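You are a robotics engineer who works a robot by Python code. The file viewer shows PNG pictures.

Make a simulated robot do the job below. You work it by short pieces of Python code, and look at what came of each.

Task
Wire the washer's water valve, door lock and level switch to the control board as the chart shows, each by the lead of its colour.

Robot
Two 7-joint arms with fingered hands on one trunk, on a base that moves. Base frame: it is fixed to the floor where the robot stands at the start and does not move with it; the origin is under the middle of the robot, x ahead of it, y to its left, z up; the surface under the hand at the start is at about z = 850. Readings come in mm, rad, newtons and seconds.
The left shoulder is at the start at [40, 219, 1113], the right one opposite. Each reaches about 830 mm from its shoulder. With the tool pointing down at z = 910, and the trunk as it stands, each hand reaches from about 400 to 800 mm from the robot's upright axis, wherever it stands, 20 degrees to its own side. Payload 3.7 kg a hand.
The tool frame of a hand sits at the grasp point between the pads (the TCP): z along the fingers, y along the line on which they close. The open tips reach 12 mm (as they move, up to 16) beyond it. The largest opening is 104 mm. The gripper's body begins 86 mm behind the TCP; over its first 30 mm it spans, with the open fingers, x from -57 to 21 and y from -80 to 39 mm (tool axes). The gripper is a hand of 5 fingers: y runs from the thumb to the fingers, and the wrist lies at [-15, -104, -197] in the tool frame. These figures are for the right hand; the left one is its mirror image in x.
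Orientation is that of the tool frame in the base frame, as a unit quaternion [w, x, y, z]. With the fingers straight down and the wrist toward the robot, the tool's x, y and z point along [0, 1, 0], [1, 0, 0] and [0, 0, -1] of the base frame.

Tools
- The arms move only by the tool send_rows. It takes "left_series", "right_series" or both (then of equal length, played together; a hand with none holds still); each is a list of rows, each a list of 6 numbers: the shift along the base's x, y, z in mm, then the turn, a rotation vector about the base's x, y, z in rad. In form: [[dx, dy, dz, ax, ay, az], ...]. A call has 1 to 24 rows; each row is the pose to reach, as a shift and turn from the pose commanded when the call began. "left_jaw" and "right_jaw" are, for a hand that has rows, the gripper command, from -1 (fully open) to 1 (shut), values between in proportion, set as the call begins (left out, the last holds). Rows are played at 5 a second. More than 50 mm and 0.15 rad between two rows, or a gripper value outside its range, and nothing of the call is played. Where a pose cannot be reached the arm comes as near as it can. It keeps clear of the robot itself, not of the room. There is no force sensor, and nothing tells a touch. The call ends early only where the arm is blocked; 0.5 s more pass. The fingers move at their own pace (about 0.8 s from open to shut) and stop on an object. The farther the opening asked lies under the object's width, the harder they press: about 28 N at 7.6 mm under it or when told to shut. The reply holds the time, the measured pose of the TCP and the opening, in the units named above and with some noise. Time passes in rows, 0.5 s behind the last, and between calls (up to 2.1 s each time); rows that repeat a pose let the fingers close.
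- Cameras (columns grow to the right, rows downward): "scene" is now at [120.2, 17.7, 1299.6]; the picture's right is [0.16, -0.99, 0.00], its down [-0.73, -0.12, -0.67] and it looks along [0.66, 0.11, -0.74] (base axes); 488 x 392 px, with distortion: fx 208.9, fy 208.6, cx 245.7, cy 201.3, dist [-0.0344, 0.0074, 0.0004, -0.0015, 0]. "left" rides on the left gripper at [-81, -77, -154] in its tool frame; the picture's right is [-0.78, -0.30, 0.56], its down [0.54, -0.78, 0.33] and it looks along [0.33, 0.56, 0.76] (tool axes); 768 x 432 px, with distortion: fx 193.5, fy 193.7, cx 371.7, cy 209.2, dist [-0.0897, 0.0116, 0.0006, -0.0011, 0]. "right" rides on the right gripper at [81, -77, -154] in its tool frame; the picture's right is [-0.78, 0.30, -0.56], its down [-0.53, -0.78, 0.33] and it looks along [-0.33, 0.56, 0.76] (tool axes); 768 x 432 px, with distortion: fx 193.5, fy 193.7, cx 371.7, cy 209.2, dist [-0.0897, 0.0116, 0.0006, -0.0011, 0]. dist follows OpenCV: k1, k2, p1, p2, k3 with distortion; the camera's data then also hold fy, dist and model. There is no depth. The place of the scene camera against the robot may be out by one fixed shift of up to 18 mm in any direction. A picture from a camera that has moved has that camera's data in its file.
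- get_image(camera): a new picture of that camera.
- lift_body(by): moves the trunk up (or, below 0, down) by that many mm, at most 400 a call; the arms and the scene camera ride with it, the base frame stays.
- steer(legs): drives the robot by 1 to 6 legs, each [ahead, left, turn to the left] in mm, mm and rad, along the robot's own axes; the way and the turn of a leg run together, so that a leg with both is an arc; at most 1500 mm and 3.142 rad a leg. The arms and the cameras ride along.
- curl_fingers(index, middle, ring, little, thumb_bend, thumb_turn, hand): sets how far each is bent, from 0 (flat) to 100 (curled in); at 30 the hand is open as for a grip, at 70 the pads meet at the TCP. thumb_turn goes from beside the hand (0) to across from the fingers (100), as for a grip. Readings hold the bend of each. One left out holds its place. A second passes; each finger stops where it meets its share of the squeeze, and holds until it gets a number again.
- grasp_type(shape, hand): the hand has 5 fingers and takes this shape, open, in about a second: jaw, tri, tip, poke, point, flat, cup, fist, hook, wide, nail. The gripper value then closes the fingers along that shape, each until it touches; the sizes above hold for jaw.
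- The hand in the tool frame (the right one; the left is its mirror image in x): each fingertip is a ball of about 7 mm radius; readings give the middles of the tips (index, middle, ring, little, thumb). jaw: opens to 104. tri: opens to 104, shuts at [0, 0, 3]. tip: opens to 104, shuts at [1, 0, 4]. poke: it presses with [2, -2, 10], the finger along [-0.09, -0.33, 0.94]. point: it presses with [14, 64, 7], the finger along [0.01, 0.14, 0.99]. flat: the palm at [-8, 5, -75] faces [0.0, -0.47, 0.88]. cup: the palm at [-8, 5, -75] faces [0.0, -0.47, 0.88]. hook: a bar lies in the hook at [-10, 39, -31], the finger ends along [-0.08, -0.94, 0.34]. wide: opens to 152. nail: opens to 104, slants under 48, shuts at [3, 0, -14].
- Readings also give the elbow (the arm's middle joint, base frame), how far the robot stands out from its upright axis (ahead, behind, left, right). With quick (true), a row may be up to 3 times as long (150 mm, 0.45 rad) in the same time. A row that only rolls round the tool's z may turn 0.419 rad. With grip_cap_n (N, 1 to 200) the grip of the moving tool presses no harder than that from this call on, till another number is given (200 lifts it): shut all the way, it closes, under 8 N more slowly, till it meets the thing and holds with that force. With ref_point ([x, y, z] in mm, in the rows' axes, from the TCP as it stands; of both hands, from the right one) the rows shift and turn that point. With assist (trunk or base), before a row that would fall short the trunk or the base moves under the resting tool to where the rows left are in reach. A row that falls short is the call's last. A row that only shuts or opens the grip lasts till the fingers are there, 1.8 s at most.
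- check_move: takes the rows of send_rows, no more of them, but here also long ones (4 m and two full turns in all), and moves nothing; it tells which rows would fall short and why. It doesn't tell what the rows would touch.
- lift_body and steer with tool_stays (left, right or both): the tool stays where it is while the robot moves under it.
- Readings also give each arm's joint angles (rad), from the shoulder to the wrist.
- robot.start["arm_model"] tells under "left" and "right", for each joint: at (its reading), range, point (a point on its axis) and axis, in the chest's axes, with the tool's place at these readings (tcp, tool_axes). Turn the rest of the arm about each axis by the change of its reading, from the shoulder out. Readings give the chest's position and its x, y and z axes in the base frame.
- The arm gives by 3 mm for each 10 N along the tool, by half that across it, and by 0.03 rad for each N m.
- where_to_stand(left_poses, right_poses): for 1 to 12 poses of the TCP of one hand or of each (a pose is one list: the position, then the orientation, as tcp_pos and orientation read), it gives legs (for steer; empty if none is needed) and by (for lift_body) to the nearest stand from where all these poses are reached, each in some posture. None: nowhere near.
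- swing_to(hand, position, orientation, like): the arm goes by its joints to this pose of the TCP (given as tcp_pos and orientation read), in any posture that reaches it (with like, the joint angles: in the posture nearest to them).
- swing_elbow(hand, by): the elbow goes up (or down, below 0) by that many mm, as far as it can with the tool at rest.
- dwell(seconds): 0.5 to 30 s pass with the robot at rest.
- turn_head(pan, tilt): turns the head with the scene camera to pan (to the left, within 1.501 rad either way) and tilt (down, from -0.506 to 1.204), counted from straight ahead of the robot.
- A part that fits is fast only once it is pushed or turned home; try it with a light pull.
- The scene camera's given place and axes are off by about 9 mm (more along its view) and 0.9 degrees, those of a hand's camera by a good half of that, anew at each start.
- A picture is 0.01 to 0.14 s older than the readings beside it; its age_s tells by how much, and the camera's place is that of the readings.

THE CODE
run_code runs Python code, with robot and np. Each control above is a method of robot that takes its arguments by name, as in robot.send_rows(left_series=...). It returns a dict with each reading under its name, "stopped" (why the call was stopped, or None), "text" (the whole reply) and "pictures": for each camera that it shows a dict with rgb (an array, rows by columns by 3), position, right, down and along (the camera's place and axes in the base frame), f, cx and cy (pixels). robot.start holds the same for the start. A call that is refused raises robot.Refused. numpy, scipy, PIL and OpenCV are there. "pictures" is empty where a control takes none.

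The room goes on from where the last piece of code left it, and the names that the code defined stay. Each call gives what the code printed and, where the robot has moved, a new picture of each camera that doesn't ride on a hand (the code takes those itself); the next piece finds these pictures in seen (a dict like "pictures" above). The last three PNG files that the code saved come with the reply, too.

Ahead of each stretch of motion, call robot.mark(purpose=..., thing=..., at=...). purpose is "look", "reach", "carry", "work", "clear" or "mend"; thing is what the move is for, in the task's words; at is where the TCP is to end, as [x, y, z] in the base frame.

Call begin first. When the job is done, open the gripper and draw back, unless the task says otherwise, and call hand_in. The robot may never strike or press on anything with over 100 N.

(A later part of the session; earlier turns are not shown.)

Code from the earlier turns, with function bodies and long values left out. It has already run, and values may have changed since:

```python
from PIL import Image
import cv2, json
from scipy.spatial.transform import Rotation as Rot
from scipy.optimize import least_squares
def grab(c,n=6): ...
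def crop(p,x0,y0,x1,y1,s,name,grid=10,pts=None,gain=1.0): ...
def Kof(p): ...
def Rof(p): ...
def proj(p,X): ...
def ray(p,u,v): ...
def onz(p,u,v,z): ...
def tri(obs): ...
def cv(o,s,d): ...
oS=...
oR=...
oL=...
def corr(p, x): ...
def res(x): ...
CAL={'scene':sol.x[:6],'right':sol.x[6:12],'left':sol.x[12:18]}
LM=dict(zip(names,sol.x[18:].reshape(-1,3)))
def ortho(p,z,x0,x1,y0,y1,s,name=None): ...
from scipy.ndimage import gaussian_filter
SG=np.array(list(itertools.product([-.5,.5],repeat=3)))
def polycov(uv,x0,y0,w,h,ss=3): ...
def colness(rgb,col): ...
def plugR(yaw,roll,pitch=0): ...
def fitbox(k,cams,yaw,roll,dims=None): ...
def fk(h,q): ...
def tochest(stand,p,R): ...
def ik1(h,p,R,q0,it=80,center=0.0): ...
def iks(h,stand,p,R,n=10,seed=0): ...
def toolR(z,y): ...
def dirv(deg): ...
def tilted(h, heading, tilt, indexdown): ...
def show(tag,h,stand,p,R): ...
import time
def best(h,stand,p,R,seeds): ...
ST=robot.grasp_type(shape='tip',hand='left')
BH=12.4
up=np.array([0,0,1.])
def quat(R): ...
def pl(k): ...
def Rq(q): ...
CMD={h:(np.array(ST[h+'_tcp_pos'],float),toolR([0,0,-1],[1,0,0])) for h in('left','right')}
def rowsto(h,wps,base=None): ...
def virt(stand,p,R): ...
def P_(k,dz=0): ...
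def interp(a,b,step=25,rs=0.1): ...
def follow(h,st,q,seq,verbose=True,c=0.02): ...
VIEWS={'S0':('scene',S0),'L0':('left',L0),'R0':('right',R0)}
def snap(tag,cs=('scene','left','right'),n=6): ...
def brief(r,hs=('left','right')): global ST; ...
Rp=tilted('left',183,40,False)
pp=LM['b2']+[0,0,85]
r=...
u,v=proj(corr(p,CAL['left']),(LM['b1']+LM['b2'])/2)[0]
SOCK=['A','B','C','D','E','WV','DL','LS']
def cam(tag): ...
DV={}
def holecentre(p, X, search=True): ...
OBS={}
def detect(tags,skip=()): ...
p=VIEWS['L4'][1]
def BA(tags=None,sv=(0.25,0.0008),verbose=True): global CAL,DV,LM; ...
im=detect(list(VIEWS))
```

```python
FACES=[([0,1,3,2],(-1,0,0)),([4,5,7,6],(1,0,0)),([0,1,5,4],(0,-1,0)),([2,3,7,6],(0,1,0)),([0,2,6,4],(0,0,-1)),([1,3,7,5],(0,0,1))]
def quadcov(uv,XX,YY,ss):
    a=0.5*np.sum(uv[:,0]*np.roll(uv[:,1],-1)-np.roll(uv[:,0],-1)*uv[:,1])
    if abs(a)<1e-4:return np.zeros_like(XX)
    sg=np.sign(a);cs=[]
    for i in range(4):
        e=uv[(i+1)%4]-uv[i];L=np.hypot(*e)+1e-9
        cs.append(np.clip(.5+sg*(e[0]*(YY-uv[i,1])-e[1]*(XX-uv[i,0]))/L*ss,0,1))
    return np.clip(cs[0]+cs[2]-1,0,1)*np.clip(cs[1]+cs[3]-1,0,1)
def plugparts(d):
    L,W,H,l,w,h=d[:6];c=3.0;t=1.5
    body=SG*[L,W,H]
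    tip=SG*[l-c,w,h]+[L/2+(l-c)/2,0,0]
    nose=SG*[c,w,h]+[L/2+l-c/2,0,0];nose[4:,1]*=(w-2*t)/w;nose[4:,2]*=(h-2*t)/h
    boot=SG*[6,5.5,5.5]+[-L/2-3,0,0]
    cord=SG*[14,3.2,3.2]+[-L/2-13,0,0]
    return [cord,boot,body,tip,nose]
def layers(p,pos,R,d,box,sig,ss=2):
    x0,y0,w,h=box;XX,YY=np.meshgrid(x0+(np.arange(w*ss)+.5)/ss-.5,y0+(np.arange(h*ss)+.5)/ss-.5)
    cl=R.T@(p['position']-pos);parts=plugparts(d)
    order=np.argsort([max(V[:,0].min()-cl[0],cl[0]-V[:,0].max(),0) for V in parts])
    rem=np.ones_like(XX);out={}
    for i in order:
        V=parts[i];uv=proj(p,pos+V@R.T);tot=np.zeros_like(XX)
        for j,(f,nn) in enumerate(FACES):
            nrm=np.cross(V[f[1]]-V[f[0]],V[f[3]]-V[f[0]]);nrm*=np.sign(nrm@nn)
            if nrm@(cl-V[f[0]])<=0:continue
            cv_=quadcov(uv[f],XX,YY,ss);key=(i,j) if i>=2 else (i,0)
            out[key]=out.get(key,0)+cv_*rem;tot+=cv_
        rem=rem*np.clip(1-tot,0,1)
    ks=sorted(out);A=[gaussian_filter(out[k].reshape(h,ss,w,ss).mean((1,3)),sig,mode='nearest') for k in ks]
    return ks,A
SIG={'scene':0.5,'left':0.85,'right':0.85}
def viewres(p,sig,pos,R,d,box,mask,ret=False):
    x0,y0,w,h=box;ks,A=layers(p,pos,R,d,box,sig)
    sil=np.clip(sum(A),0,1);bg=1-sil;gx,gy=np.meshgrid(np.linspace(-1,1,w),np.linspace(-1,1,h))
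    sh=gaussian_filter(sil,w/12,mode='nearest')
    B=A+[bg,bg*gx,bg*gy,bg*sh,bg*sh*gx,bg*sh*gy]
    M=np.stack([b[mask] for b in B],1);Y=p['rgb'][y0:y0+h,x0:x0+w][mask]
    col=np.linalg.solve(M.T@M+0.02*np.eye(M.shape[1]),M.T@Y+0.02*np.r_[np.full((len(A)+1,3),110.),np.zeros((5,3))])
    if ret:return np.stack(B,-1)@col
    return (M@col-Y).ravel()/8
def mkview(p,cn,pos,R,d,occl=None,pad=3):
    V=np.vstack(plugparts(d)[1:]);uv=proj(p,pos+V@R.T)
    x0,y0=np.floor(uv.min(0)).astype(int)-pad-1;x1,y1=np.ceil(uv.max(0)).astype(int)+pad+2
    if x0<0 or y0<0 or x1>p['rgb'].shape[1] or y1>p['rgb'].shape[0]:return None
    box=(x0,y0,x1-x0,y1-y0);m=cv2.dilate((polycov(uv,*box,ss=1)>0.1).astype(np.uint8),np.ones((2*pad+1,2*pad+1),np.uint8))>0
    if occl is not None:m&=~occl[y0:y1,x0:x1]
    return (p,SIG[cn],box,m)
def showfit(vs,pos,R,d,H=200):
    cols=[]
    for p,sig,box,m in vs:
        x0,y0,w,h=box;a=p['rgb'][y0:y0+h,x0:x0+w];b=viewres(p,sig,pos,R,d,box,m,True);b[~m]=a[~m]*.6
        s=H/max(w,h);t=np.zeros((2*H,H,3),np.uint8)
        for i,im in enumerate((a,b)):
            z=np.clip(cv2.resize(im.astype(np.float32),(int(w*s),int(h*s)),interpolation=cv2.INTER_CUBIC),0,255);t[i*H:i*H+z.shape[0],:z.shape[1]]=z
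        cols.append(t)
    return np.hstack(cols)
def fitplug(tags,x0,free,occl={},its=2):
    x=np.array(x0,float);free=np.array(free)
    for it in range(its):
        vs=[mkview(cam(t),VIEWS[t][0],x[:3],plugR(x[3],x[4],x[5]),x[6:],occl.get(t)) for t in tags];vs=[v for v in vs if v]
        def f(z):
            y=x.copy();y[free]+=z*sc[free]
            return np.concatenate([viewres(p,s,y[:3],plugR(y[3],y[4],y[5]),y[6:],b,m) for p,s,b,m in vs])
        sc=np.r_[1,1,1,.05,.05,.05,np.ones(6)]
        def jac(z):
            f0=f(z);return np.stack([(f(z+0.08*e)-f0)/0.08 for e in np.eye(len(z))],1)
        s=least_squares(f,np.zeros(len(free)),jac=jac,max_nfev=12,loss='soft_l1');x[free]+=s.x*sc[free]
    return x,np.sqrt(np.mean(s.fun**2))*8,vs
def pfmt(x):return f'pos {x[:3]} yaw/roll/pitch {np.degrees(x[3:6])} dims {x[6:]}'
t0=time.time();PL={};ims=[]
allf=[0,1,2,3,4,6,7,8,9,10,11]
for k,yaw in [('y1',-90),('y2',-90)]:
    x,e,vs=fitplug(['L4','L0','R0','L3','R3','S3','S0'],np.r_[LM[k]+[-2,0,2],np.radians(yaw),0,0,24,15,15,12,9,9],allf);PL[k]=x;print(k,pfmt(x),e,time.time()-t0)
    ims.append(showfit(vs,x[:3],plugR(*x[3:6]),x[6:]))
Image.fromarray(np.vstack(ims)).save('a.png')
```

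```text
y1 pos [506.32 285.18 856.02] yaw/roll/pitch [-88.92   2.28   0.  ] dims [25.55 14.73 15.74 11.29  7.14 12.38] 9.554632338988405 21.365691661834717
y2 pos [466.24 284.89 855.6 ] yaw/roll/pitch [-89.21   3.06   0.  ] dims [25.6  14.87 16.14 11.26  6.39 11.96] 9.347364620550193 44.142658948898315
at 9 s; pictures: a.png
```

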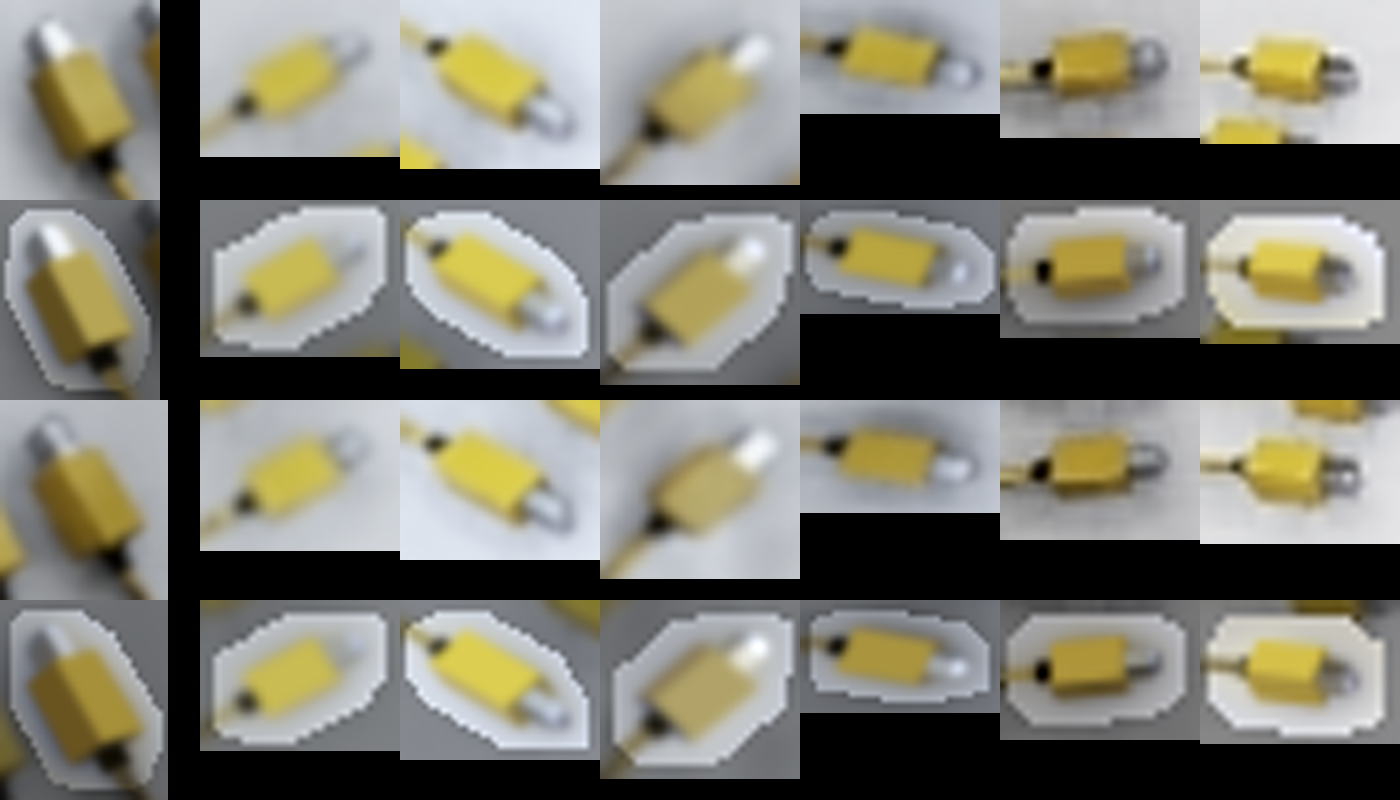

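```python
def handmask(p,dil=2):
    a=p['rgb'];m=((a[...,1]>a[...,2]+12)&(a[...,1]>a[...,0]+6))|((a.max(2)<85)&(np.abs(a[...,2]-a[...,0])<22))
    n_,lab,st,_=cv2.connectedComponentsWithStats(m.astype(np.uint8));m=np.isin(lab,[i for i in range(1,n_) if st[i,4]>150])
    return cv2.dilate(m.astype(np.uint8),np.ones((2*dil+1,2*dil+1),np.uint8))>0
ims=[]
for k,yaw,tags in [('b2',182,['L4','L0','R0','L3','R3','S3','S0']),('b1',184,['L2','L0','R0','L3','R3','S3','S0'])]:
    x,e,vs=fitplug(tags,np.r_[LM[k]+[-2,0,2],np.radians(yaw),0,0,25,15,16,12,8,11],allf,{'L4':handmask(VIEWS['L4'][1])},its=1);PL[k]=x;print(k,pfmt(x),e)
    ims.append(showfit(vs,x[:3],plugR(*x[3:6]),x[6:]))
Image.fromarray(np.vstack(ims)).save('a.png')
```

```text
b2 pos [626.89 266.28 857.87] yaw/roll/pitch [185.6  -0.6   0. ] dims [25.13 14.69 14.66 11.52  7.52  8.39] 9.366829651671791
b1 pos [623.67 306.01 856.56] yaw/roll/pitch [186.39  -0.55   0.  ] dims [24.69 14.62 15.91 10.85  6.07 12.68] 9.705111110830797
at 9 s; pictures: a.png
```

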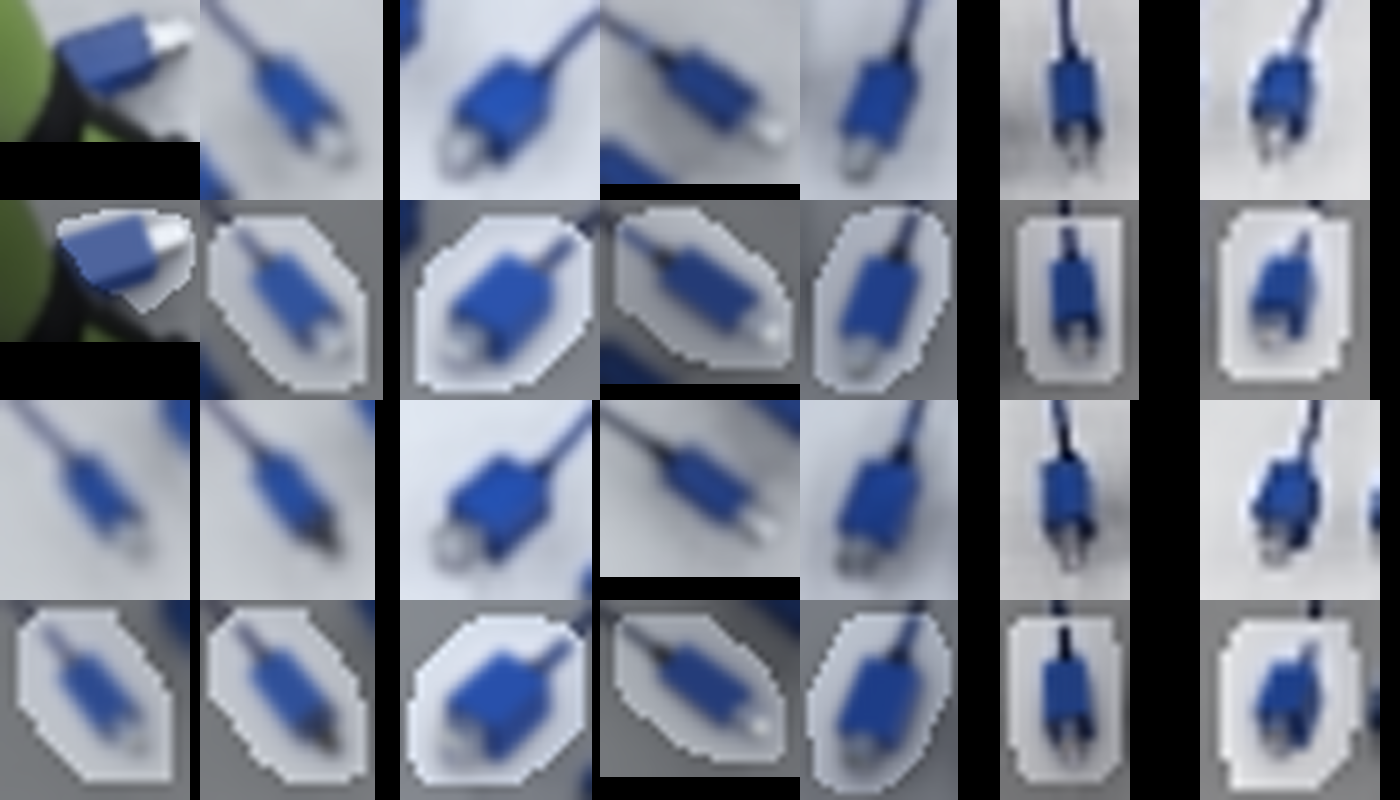

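```python
# nominal camera mount in the tool frame, from readings
def mount(tag_state_pairs,h):
    Ts=[];Rs=[]
    for t,s in tag_state_pairs:
        p=VIEWS[t][1];Rt=Rq(s[h+'_orientation']);Ts.append(Rt.T@(p['position']-s[h+'_tcp_pos']));Rs.append(Rt.T@Rof(p))
    return np.mean(Ts,0),Rot.from_matrix(np.array(Rs)).mean().as_matrix(),Ts
for h,c in(('left','L'),('right','R')):
    T,Rm,Ts=mount([(c+'0',robot.start),(c+'4',ST)],h);print(h,Ts,Rm.T*1000)
s0=robot.start['pictures'];print(s0.keys())
MNT={h:mount([(c+'0',robot.start),(c+'4',ST)],h)[:2] for h,c in(('left','L'),('right','R'))}
def toolpose(tag):
    h,p=VIEWS[tag];q=corr(p,DV.get(tag,np.zeros(6)));T,Rm=MNT[h];Rt=Rof(q)@Rm.T;return q['position']-Rt@T,Rt
def circ(p,X,r,n=24):
    d=X-p['position'];d/=np.linalg.norm(d);a=np.cross(d,[0.3,0.5,1]);a/=np.linalg.norm(a);b=np.cross(d,a);t=np.linspace(0,2*np.pi,n,endpoint=False)
    return proj(p,X+r*(np.cos(t)[:,None]*a+np.sin(t)[:,None]*b))
def tipcrop(p,X,rad,s,gain=1.2):
    u,v=proj(p,X)[0];x0,y0=int(u)-rad,int(v)-rad;b=crop(p,x0,y0,x0+2*rad,y0+2*rad,s,None,gain=gain)
    for q in circ(p,X,7):cv2.circle(b,(int((q[0]-x0)*s),int((q[1]-y0)*s)),1,(255,0,0),-1)
    return b
tp,tR=toolpose('L4');tips=np.array(ST['left_fingertips'])
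row=[np.hstack([tipcrop(cam(t),tp+tR@tips[i],20,9) for t in('L4','S4','R4')]) for i in(0,4)]
tp2,tR2=toolpose('R4');tips2=np.array(ST['right_fingertips'])
row.append(np.hstack([tipcrop(cam('R4'),tp2+tR2@tips2[0],20,9),tipcrop(cam('R4'),tp2+tR2@tips2[4],20,9),tipcrop(cam('S4'),tp2+tR2@tips2[4],20,9)]))
Image.fromarray(np.vstack(row)).save('a.png')
```

```text
left [array([ -80.53,  -77.81, -155.77]), array([ -79.98,  -76.56, -153.58])] [[-775.99 -297.01  556.43]
 [ 535.3  -776.7   331.94]
 [ 333.59  555.45  761.71]]
right [array([  82.26,  -76.84, -155.02]), array([  80.88,  -77.61, -154.03])] [[-776.9   295.47 -555.99]
 [-534.19 -776.73  333.65]
 [-333.27  556.22  761.28]]
dict_keys(['scene', 'right', 'left'])
at 9 s; pictures: a.png
```

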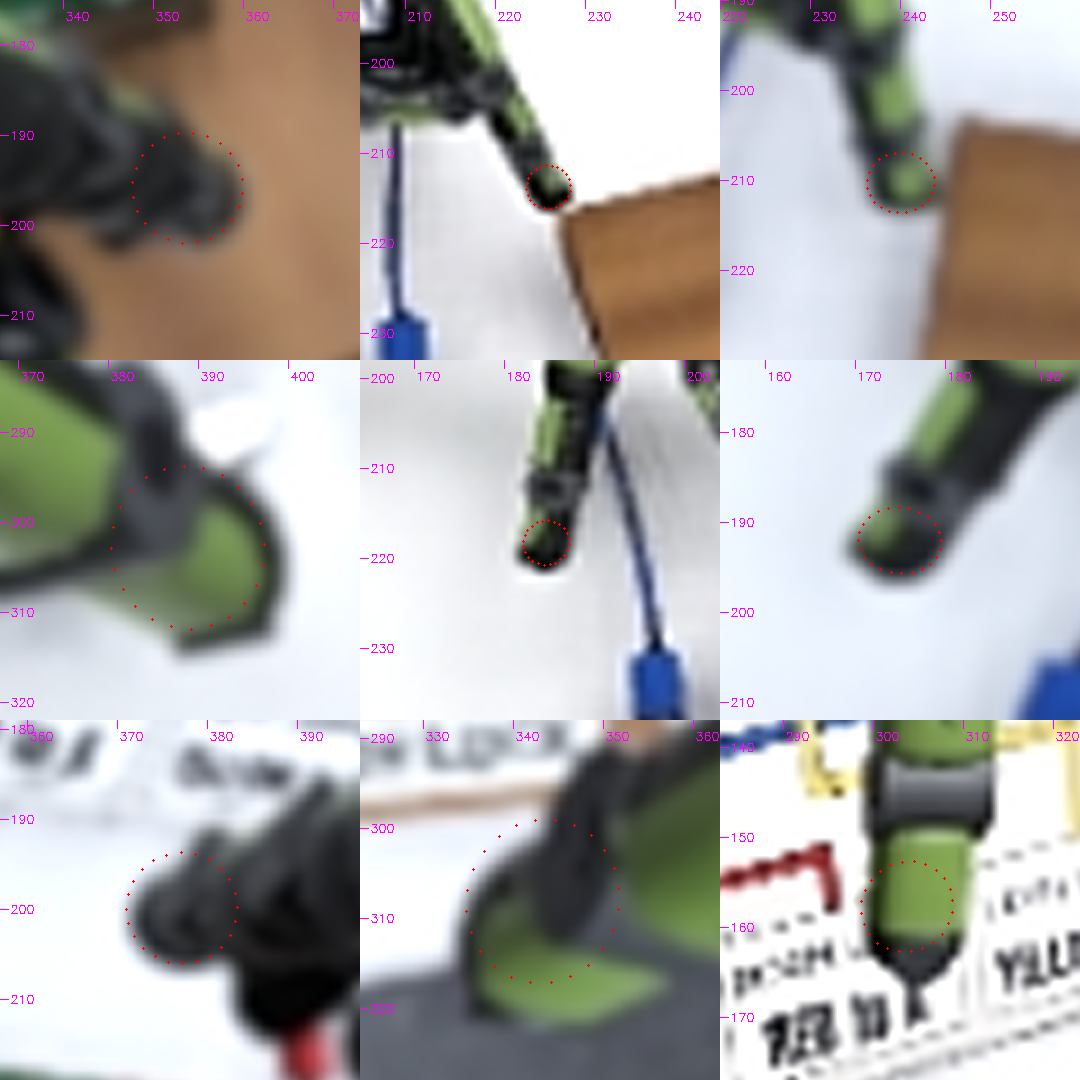

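```python
PAIRS={'left':[('L0',robot.start),('L4',ST)],'right':[('R0',robot.start),('R4',ST)]}
for h,sx in(('left',-1),('right',1)):MNT[h]=(np.array([81.*sx,-77,-154]),MNT[h][1])
def stand():return (*ST['robot x, y, heading'],ST['chest position'][2])
GP={'left':np.array([-0.5,0,3.5]),'right':np.array([0.5,0,3.5])}
def pickpose(h,x,tilt=40,back=2.5,z=858.5):
    R=tilted(h,np.degrees(x[3]),tilt,False);c=x[:3]-back*dirv(np.degrees(x[3]));c[2]=z
    return c-R@GP[h],R
def inspose(h,k,head,dz=0,tilt=50):
    R=tilted(h,BH+head,tilt,True);return LM[k]+[0,0,15+dz]-R@GP[h],R
def lift(w,dz):return (w[0]+dz*up,w[1])
BH=float(np.degrees(np.arctan2(*(LM['A']-LM['E'])[[1,0]])))-90;print(BH)
g2=pickpose('left',PL['b2']);g1=pickpose('left',PL['b1']);q=np.array(ST['left_joint angles'])
for st in [stand(),(150,110,-0.42,1211)]:
  for head in(-90,90):
    print(st,head)
    follow('left',st,q,[lift(g2,80),g2,lift(g2,80),inspose('left','WV',head,50),inspose('left','WV',head),inspose('left','WV',head,50),lift(g1,80),g1,lift(g1,120),inspose('left','D',head,60),inspose('left','D',head)])
```

```text
12.61299907224182
(130.7, 189.5, -0.239, 1211.2) -90
    0.43 0 [ 1.05  0.56 -1.19  0.78  2.09 -1.56 -0.93] elbow [ 284.  371. -131.] wrist [ 565.  338. -209.]
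    0.41 0 [ 1.15  0.67 -1.18  1.    2.14 -1.59 -0.74] elbow [279. 400. -98.] wrist [ 565.  338. -129.]
    0.44 0 [ 0.85  0.66 -0.93  1.77  1.93 -1.25 -2.17] elbow [ 243.  399. -162.] wrist [ 442.  191. -105.]
    0.71 0 [ 0.77  0.64 -0.95  1.7   1.89 -1.22 -2.29] elbow [ 231.  393. -181.] wrist [ 442.  191. -155.]
    0.75 0 [ 0.84  0.65 -0.92  1.77  1.93 -1.25 -2.17] elbow [ 242.  398. -163.] wrist [ 442.  191. -105.]
    0.39 0 [ 1.14  0.76 -1.2   1.03  2.18 -1.61 -0.78] elbow [262. 423. -93.] wrist [ 550.  377. -129.]
    0.41 0 [ 1.03  0.65 -1.2   0.82  2.12 -1.58 -0.96] elbow [ 269.  395. -127.] wrist [ 550.  377. -209.]
    0.37 0 [ 1.22  0.79 -1.22  1.08  2.22 -1.63 -0.71] elbow [262. 431. -74.] wrist [550. 377. -89.]
    0.21 23 [ 1.28 -0.08 -0.92  0.43  1.87 -1.47 -2.63] elbow [344. 176. -78.] wrist [617.  70. -94.]
    0.3 35 [ 1.17 -0.08 -0.9   0.43  1.82 -1.43 -2.71] elbow [ 334.  176. -109.] wrist [ 605.   71. -152.]
(130.7, 189.5, -0.239, 1211.2) 90
    0.43 0 [ 1.05  0.56 -1.19  0.78  2.09 -1.56 -0.93] elbow [ 284.  371. -131.] wrist [ 565.  338. -209.]
    0.41 0 [ 1.15  0.67 -1.18  1.    2.14 -1.59 -0.74] elbow [279. 400. -98.] wrist [ 565.  338. -129.]
    0.04 0 [ 1.75 -0.36 -2.17  1.23  1.57 -1.97  1.61] elbow [327.  90.  41.] wrist [ 383. -159. -105.]
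    0.01 0 [ 1.62 -0.39 -2.24  1.15  1.52 -1.92  1.63] elbow [326.  81.   4.] wrist [ 383. -159. -155.]
    0.02 0 [ 1.75 -0.36 -2.17  1.23  1.57 -1.97  1.61] elbow [327.  89.  41.] wrist [ 383. -159. -105.]
    0.11 0 [ 1.14  0.76 -1.19  1.03  2.17 -1.61 -0.78] elbow [262. 423. -94.] wrist [ 550.  377. -129.]
    0.41 0 [ 1.03  0.65 -1.2   0.82  2.12 -1.58 -0.96] elbow [ 269.  395. -127.] wrist [ 550.  377. -209.]
    0.37 0 [ 1.22  0.79 -1.22  1.08  2.22 -1.63 -0.71] elbow [262. 431. -74.] wrist [550. 377. -89.]
    0.0 329 [ 1.5  -0.26 -1.8   0.43  0.81 -2.01  1.  ] elbow [339. 116. -23.] wrist [575. -54. -63.]
    0.0 350 [ 1.45 -0.27 -1.93  0.43  0.92 -1.99  1.09] elbow [337. 116. -43.] wrist [ 568.  -51. -110.]
(150, 110, -0.42, 1211) -90
    0.48 0 [ 0.77  1.05 -1.02  1.13  2.2  -1.51 -0.97] elbow [ 167.  484. -115.] wrist [ 445.  499. -209.]
    0.43 0 [ 0.85  1.15 -0.96  1.3   2.23 -1.58 -0.8 ] elbow [154. 501. -85.] wrist [ 445.  499. -129.]
    0.45 0 [ 0.32  1.06 -0.42  2.06  2.03 -1.25 -2.25] elbow [ 107.  490. -147.] wrist [ 351.  333. -105.]
    0.49 0 [ 0.24  1.01 -0.45  1.99  1.97 -1.23 -2.36] elbow [  98.  481. -167.] wrist [ 351.  333. -155.]
    0.45 0 [ 0.31  1.05 -0.4   2.06  2.02 -1.26 -2.24] elbow [ 106.  489. -151.] wrist [ 351.  333. -105.]
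    0.37 0 [ 0.75  1.21 -0.86  1.27  2.23 -1.64 -0.86] elbow [135. 509. -82.] wrist [ 423.  535. -129.]
    0.4 0 [ 0.69  1.1  -0.94  1.1   2.2  -1.57 -1.03] elbow [ 149.  493. -113.] wrist [ 423.  535. -209.]
    0.35 0 [ 0.88  1.26 -0.94  1.32  2.29 -1.66 -0.8 ] elbow [132. 515. -60.] wrist [423. 535. -89.]
    0.38 0 [ 1.05  0.48 -0.86  1.13  1.95 -1.41 -2.38] elbow [ 295.  351. -131.] wrist [566. 244. -95.]
    0.49 0 [ 0.96  0.43 -0.85  1.03  1.9  -1.39 -2.51] elbow [ 288.  337. -156.] wrist [ 566.  244. -155.]
(150, 110, -0.42, 1211) 90
    0.48 0 [ 0.77  1.05 -1.02  1.13  2.2  -1.51 -0.97] elbow [ 167.  484. -115.] wrist [ 445.  499. -209.]
    0.43 0 [ 0.85  1.15 -0.96  1.3   2.23 -1.58 -0.8 ] elbow [154. 501. -85.] wrist [ 445.  499. -129.]
    0.19 0 [ 1.98 -0.1  -2.37  1.8   1.8  -1.73  1.94] elbow [333. 172. 113.] wrist [ 355.  -23. -105.]
    0.19 0 [ 1.8  -0.08 -2.37  1.73  1.68 -1.76  1.99] elbow [348. 177.  60.] wrist [ 355.  -23. -155.]
    0.18 0 [ 1.97 -0.09 -2.36  1.8   1.79 -1.75  1.94] elbow [334. 176. 110.] wrist [ 355.  -23. -105.]
    0.22 0 [ 0.9   1.24 -1.09  1.27  2.32 -1.58 -0.9 ] elbow [138. 512. -65.] wrist [ 423.  535. -129.]
    0.43 0 [ 0.73  1.11 -1.    1.1   2.23 -1.55 -1.04] elbow [ 151.  494. -108.] wrist [ 423.  535. -209.]
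    0.35 0 [ 0.89  1.27 -0.95  1.32  2.3  -1.65 -0.8 ] elbow [132. 515. -60.] wrist [423. 535. -89.]
    0.04 47 [ 1.5  -0.31 -1.94  0.46  0.99 -1.97  1.03] elbow [334. 104. -28.] wrist [556. -79. -86.]
    0.06 75 [ 1.41 -0.28 -2.03  0.46  1.05 -1.9   1.11] elbow [334. 113. -54.] wrist [ 555.  -60. -140.]
at 9 s; pictures: none, as the robot has not moved
```

```python
def jawfor(w):return float(1-2*w/104)
def path(start,wps,step=30,rs=0.12,ease=True):
    # flowing path through waypoints, eased at both ends
    pts=[start]+list(wps);dense=[start]
    for a,b in zip(pts[:-1],pts[1:]):dense+=interp(a,b,1.0,0.004)
    P=np.array([d[0] for d in dense])
    c=np.r_[0,np.cumsum([max(np.linalg.norm(a[0]-b[0])/step,np.linalg.norm(Rot.from_matrix(b[1]@a[1].T).as_rotvec())/rs) for a,b in zip(dense[:-1],dense[1:])])]
    tot=c[-1]
    if tot<1e-6:return [wps[-1]]
    n_=max(1,int(np.ceil(tot+(1.2 if ease and tot>1.5 else 0))))
    wgt=np.ones(n_)
    if ease and n_>2:wgt[0]=0.5;wgt[-1]=0.35
    s=np.cumsum(wgt)/wgt.sum()*tot
    out=[]
    for v in s[:-1]:
        i=min(np.searchsorted(c,v),len(c)-1);t=(v-c[i-1])/max(c[i]-c[i-1],1e-9);a,b=dense[i-1],dense[i]
        out.append((a[0]+t*(b[0]-a[0]),Rot.from_rotvec(t*Rot.from_matrix(b[1]@a[1].T).as_rotvec()).as_matrix()@a[1]))
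    return out+[wps[-1]]
def play(h,ws,jaw=None,check=True,**kw):
    while ws:
        part,ws=ws[:24],ws[24:];rows=rowsto(h,part)
        if check:
            c=robot.check_move(**{h+'_series':rows})['text']
            if 'short' in c:print('CHECK:',c);raise Exception('unreachable')
        a={h+'_series':rows}
        if jaw is not None:a[h+'_jaw']=jaw
        r=robot.send_rows(**a,**kw);CMD[h]=part[-1];brief(r,[h])
        if r['stopped']:print(r['text']);break
    return r
def go(h,wps,jaw=None,step=30,rs=0.12,hold=0,**kw):
    ws=path(CMD[h],wps,step,rs);return play(h,ws+[ws[-1]]*hold,jaw,**kw)
NV=[4]
def look(cs=('scene','left','right'),n=6):
    NV[0]+=1;t=str(NV[0]);snap(t,cs,n)
    for h in('left','right'):
        if h in cs:PAIRS[h].append((h[0].upper()+t,ST))
    return t
def err(h,t):
    p,R=toolpose(h[0].upper()+t);print('actual-cmd',p-CMD[h][0],'rot(mrad)',Rot.from_matrix(R@CMD[h][1].T).as_rotvec()*1000);return p,R
def zoom(tag,X,rad,s,name=None,pts=None,gain=1.0):
    p=cam(tag);u,v=proj(p,X)[0];x0,y0=int(u)-rad,int(v)-rad
    return crop(p,x0,y0,x0+2*rad,y0+2*rad,s,name,pts=None if pts is None else proj(p,pts),gain=gain)
def corners(pos,R,d):
    ps=plugparts(d);return pos+np.vstack([ps[2],ps[4][4:]])@R.T
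DIM=np.array([25,15,16,11.5,8,11.5])
robot.mark(purpose='reach',thing='blue lead, first plug',at=[float(v) for v in g2[0]])
go('left',[lift(g2,22)],jaw=jawfor(26),step=20)
t=look();err('left',t)
x=PL['b2'];C=corners(x[:3],plugR(x[3],0),DIM)
Image.fromarray(np.hstack([zoom('L'+t,x[:3],40,9,pts=C),zoom('S'+t,x[:3],24,15,pts=C)])).save('a.png');zoom('R'+t,x[:3],30,12,'b.png',pts=C);
```

```text
t 10.7 stopped None base [130.7, 189.5, -0.239] chest [134.9, 189.5, 1208.5]
left [630.7, 268.3, 881.9] [0.019, 0.938, 0.046, -0.343] w 26.6 q [1.091, 0.646, -1.251, 0.922, 2.166, -1.527, -0.859] tips [-0.9, 15.5, 3.5] [-1.2, -18.4, 1.9]
actual-cmd [-1.6   2.39 -1.37] rot(mrad) [-3.65  4.49  2.63]
at 11 s; pictures: scene, a.png, b.png
```

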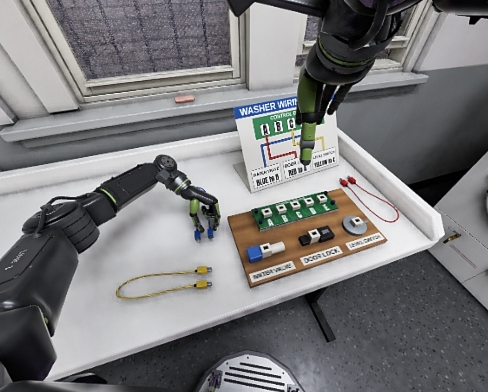

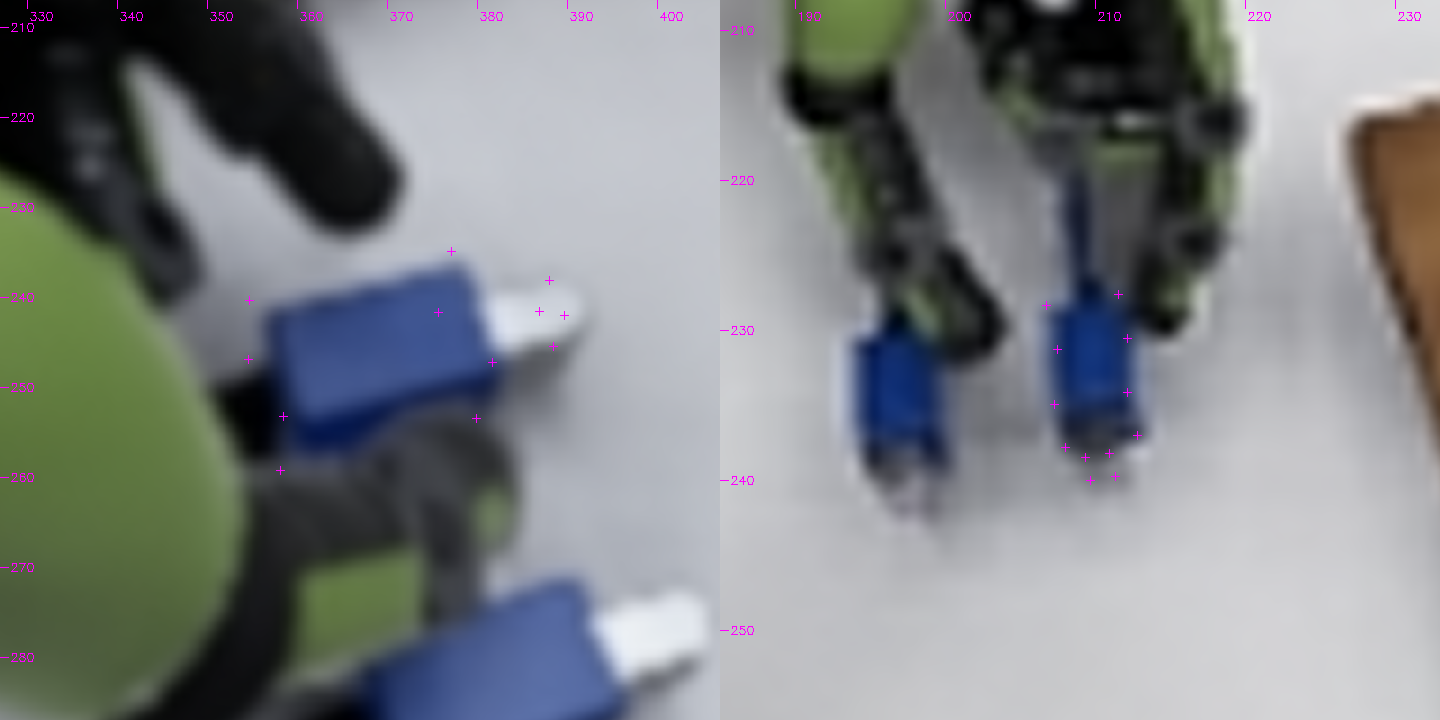

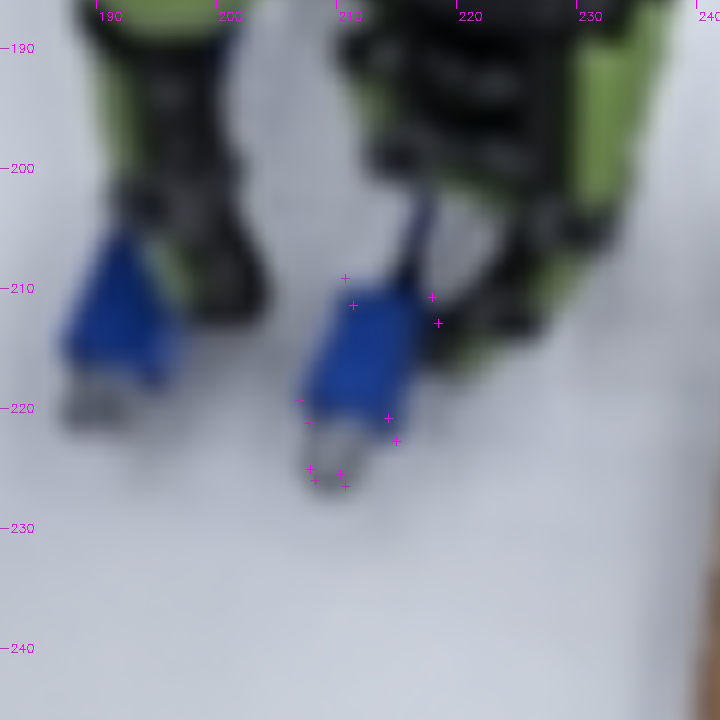

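```python
im=detect(['L5','R5','S5']);BA()
Image.fromarray(im).save('b.png')
hm={t:handmask(VIEWS[t][1],1) for t in('L4','L5')}
x,e,vs=fitplug(['L5','L4','L0','R0','R3','S3'],np.r_[PL['b2'][:6],24,14,16,11.5,8,11],allf,hm,its=1);print(pfmt(x),e)
x1,e,vs1=fitplug(['L5','L0','R0','R3','S3'],np.r_[PL['b1'][:6],24,14,16,11.5,8,11],allf,hm,its=1);print(pfmt(x1),e)
a=showfit(vs,x[:3],plugR(*x[3:6]),x[6:],240);b=showfit(vs1,x1[:3],plugR(*x1[3:6]),x1[6:],240)
Image.fromarray(np.vstack([a,np.pad(b,((0,0),(0,a.shape[1]-b.shape[1]),(0,0)))])).save('a.png')
print(toolpose('L5')[0],CMD['left'][0])
```

```text
scene [ -6.89   0.99 -11.6 ] [ 0.48 -0.17  0.52] sd [1.68 2.68 1.32] [0.14 0.15 0.08]
right [ 4.83 -0.5   0.04] [ 0.14 -0.21 -0.43] sd [2.24 1.5  0.97] [0.12 0.13 0.09]
left [3.47 3.5  0.09] [-0.73  0.51  0.13] sd [1.   2.28 1.48] [0.07 0.09 0.08]
A [662.97  85.47 899.06] [0.88 1.01 2.7 ]
B [673.89  36.65 899.05] [0.88 0.99 2.7 ]
C [684.75 -12.15 899.02] [0.89 0.99 2.71]
D [695.62 -60.92 899.03] [0.91 1.   2.71]
E [ 706.5  -109.74  899.02] [0.94 1.03 2.71]
WV [534.55 108.08 898.98] [1.   0.94 2.66]
DL [567.3  -38.51 899.06] [0.96 0.88 2.7 ]
LS [ 600.17 -185.45  898.68] [1.05 0.96 2.72]
S0 7 rms 0.08 [-0.05 -0.01  0.02] [ 0.06 -0.34 -0.22]
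L0 8 rms 0.08 [ 0.25 -0.05  0.18] [-0.38 -0.6   0.07]
R0 7 rms 0.06 [ 0.05  0.14 -0.09] [-0.65  0.33 -0.08]
S2 8 rms 0.09 [ 0.03 -0.06  0.01] [0.42 0.27 0.12]
L2 8 rms 0.04 [ 0.02  0.22 -0.04] [-1.1   0.47  0.44]
R2 8 rms 0.05 [-0.09 -0.18 -0.06] [ 1.24 -0.86  0.36]
S3 8 rms 0.05 [ 0.13  0.1  -0.05] [-0.63  1.21  0.12]
L3 7 rms 0.05 [-0.22 -0.08 -0.05] [ 1.12  0.14 -0.77]
R3 7 rms 0.05 [0.05 0.1  0.07] [-0.62  0.28 -0.24]
S4 8 rms 0.03 [-0.06 -0.02  0.02] [ 0.15 -0.48  0.03]
L4 7 rms 0.05 [0.23 0.1  0.09] [-0.81  1.32  0.01]
R4 7 rms 0.05 [ 0.01 -0.09  0.06] [0.36 0.08 0.1 ]
S5 8 rms 0.03 [-0.05 -0.    0.  ] [ 0.01 -0.37 -0.01]
L5 7 rms 0.07 [-0.28 -0.16 -0.17] [ 1.34 -1.12  0.2 ]
R5 7 rms 0.04 [0.   0.02 0.01] [-0.05 -0.04 -0.23]
pos [626.02 266.88 855.82] yaw/roll/pitch [185.2   -0.63   0.  ] dims [24.32 14.57 16.14 12.4   7.41  7.95] 7.4511873212224256
pos [622.17 306.6  855.54] yaw/roll/pitch [185.65   1.08   0.  ] dims [23.93 14.57 16.74 13.32  7.62  7.63] 9.819697130661622
[630.86 268.81 881.8 ] [632.   266.78 882.86]
at 11 s; pictures: b.png, a.png
```

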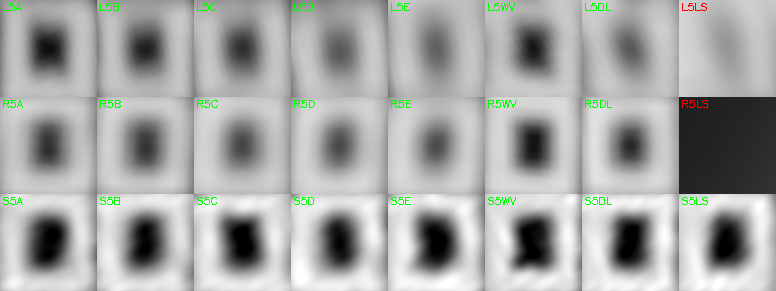

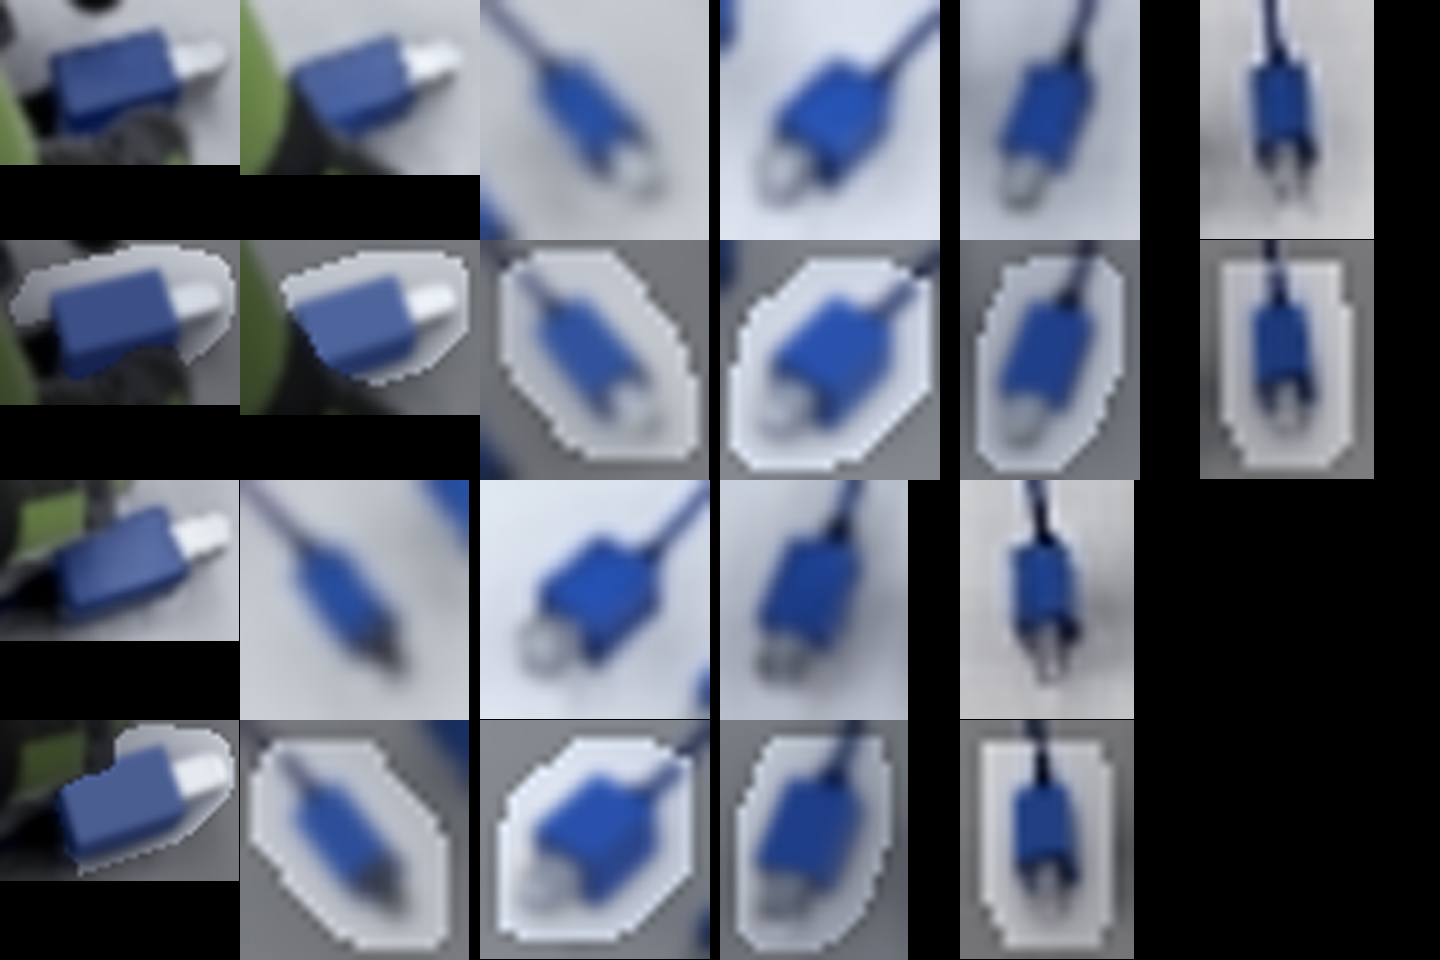

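```python
PL['b2']=x;PL['b1']=x1;DIM=np.array([24.2,14.5,16.4,12.3,7.8,11])
tp,tR=toolpose('L5');tips=np.array(ST['left_fingertips'])
row=[np.hstack([tipcrop(cam(t),tp+tR@tips[i],16,14,1.5) for t in('L5','S5','R5')]) for i in(0,4)]
Image.fromarray(np.vstack(row)).save('a.png');print(tp+tips[[0,4]]@tR.T)
for t,s in PAIRS['left']:
    p=VIEWS[t][1];Rt=Rq(s['left_orientation']);print(t,Rt.T@(p['position']-s['left_tcp_pos']),toolpose(t)[0]-s['left_tcp_pos'])
```

```text
[[629.49 253.08 879.78]
 [626.87 286.9  881.03]]
L0 [ -80.53  -77.81 -155.77] [-0.77  0.59  1.65]
L4 [ -79.98  -76.56 -153.58] [-0.08 -0.13 -1.1 ]
L5 [ -80.75  -77.77 -153.69] [ 0.16  0.51 -0.1 ]
at 11 s; pictures: a.png
```

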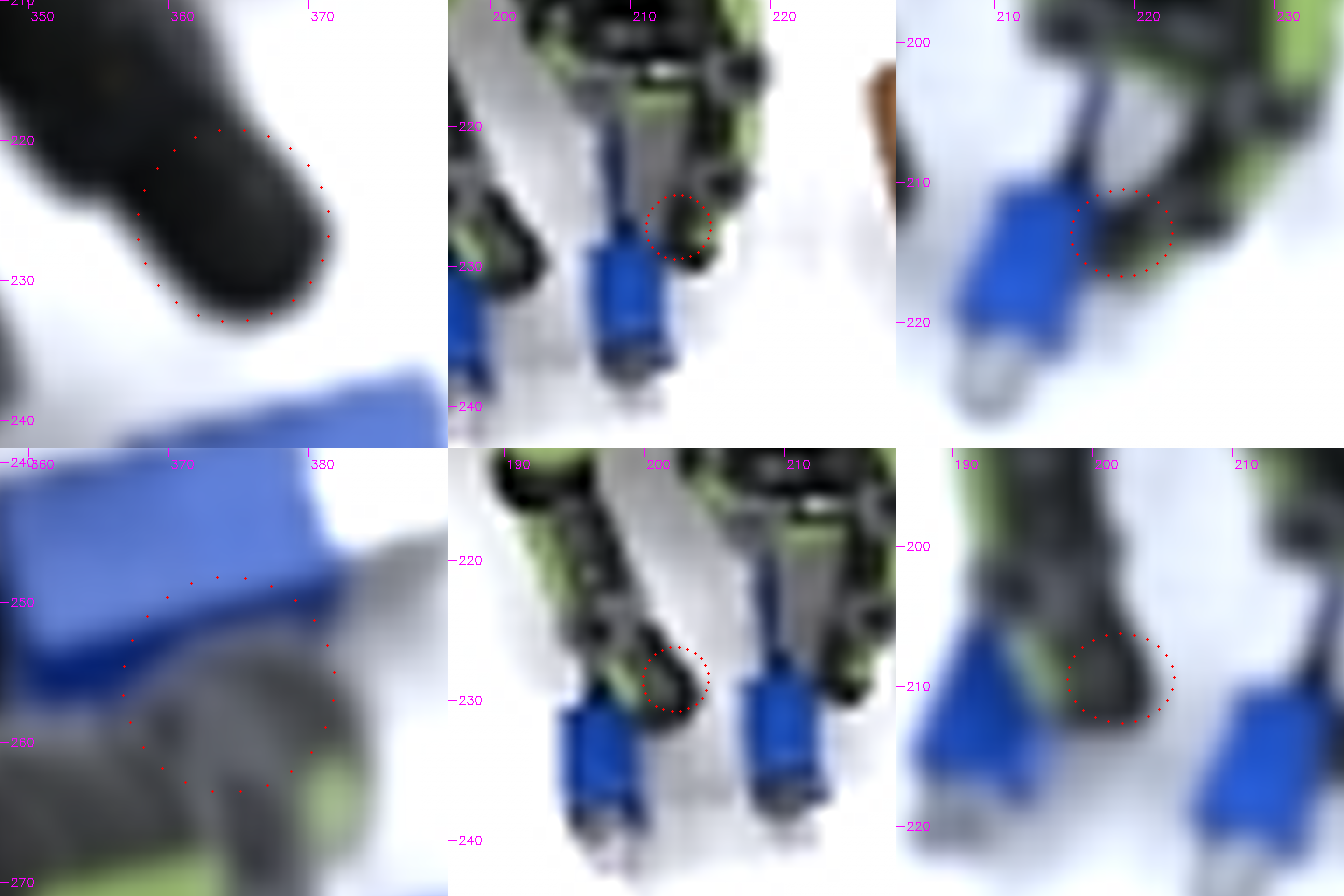

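```python
GP['left']=np.array([-1,-1.2,3.0])
g2=pickpose('left',PL['b2'],z=857.5)
pa,Ra=toolpose('L5');off=pa-CMD['left'][0]
tgt=(g2[0]-0.7*off,g2[1])
robot.mark(purpose='reach',thing='blue lead, first plug',at=[float(v) for v in tgt[0]])
go('left',[tgt],step=10)
t=look(('left',));pa,Ra=err('left',t);print('to goal',g2[0]-pa)
x=PL['b2'];C=corners(x[:3],plugR(x[3],0),DIM)
a=zoom('L'+t,x[:3],40,9,pts=C)
if np.linalg.norm(g2[0]-pa)<2.5:
    play('left',[CMD['left']],jaw=1.0)
    t=look();err('left',t)
    Image.fromarray(np.hstack([a,zoom('L'+t,x[:3],40,9,pts=C)])).save('a.png')
    Image.fromarray(np.hstack([zoom('S'+t,x[:3],24,15,pts=C),zoom('R'+t,x[:3],30,12,pts=C)])).save('b.png')
else:Image.fromarray(a).save('a.png')
```

```text
t 11.8 stopped None base [130.7, 189.5, -0.239] chest [134.8, 189.4, 1208.5]
left [631.9, 266.0, 862.3] [0.014, 0.938, 0.043, -0.344] w 23.6 q [1.072, 0.597, -1.253, 0.841, 2.145, -1.534, -0.908] tips [0.0, 18.6, 3.7] [-0.9, -20.3, 2.2]
actual-cmd [-0.16  0.68  1.77] rot(mrad) [2.23 6.14 1.18]
to goal [-0.64  0.74 -2.52]
at 12 s; pictures: scene, a.png
```

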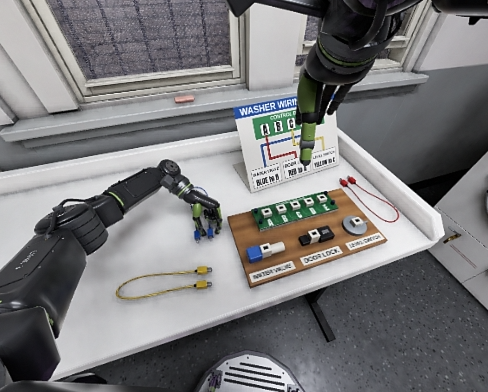

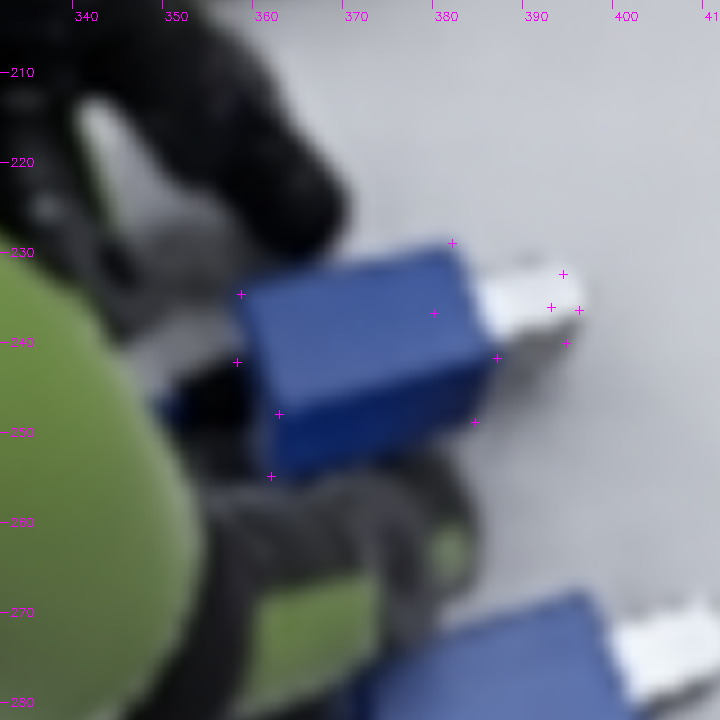

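```python
w=(CMD['left'][0]+[-0.5,0.5,-1.3],CMD['left'][1])
play('left',[w,w,w],jaw=1.0)
t=look();err('left',t)
zoom('L'+t,x[:3],40,14,'a.png',pts=C)
Image.fromarray(np.hstack([zoom('S'+t,x[:3],24,15,pts=C),zoom('R'+t,x[:3],30,12,pts=C)])).save('b.png')
```

```text
t 12.9 stopped None base [130.7, 189.5, -0.239] chest [134.4, 189.0, 1208.5]
left [632.6, 264.4, 862.1] [0.016, 0.938, 0.042, -0.344] w 10.1 q [1.07, 0.593, -1.251, 0.836, 2.145, -1.536, -0.915] tips [-0.4, 11.3, 4.0] [-1.4, -12.0, 2.8]
actual-cmd [0.7  0.35 2.85] rot(mrad) [-0.36  5.05  0.81]
at 13 s; pictures: scene, a.png, b.png
```

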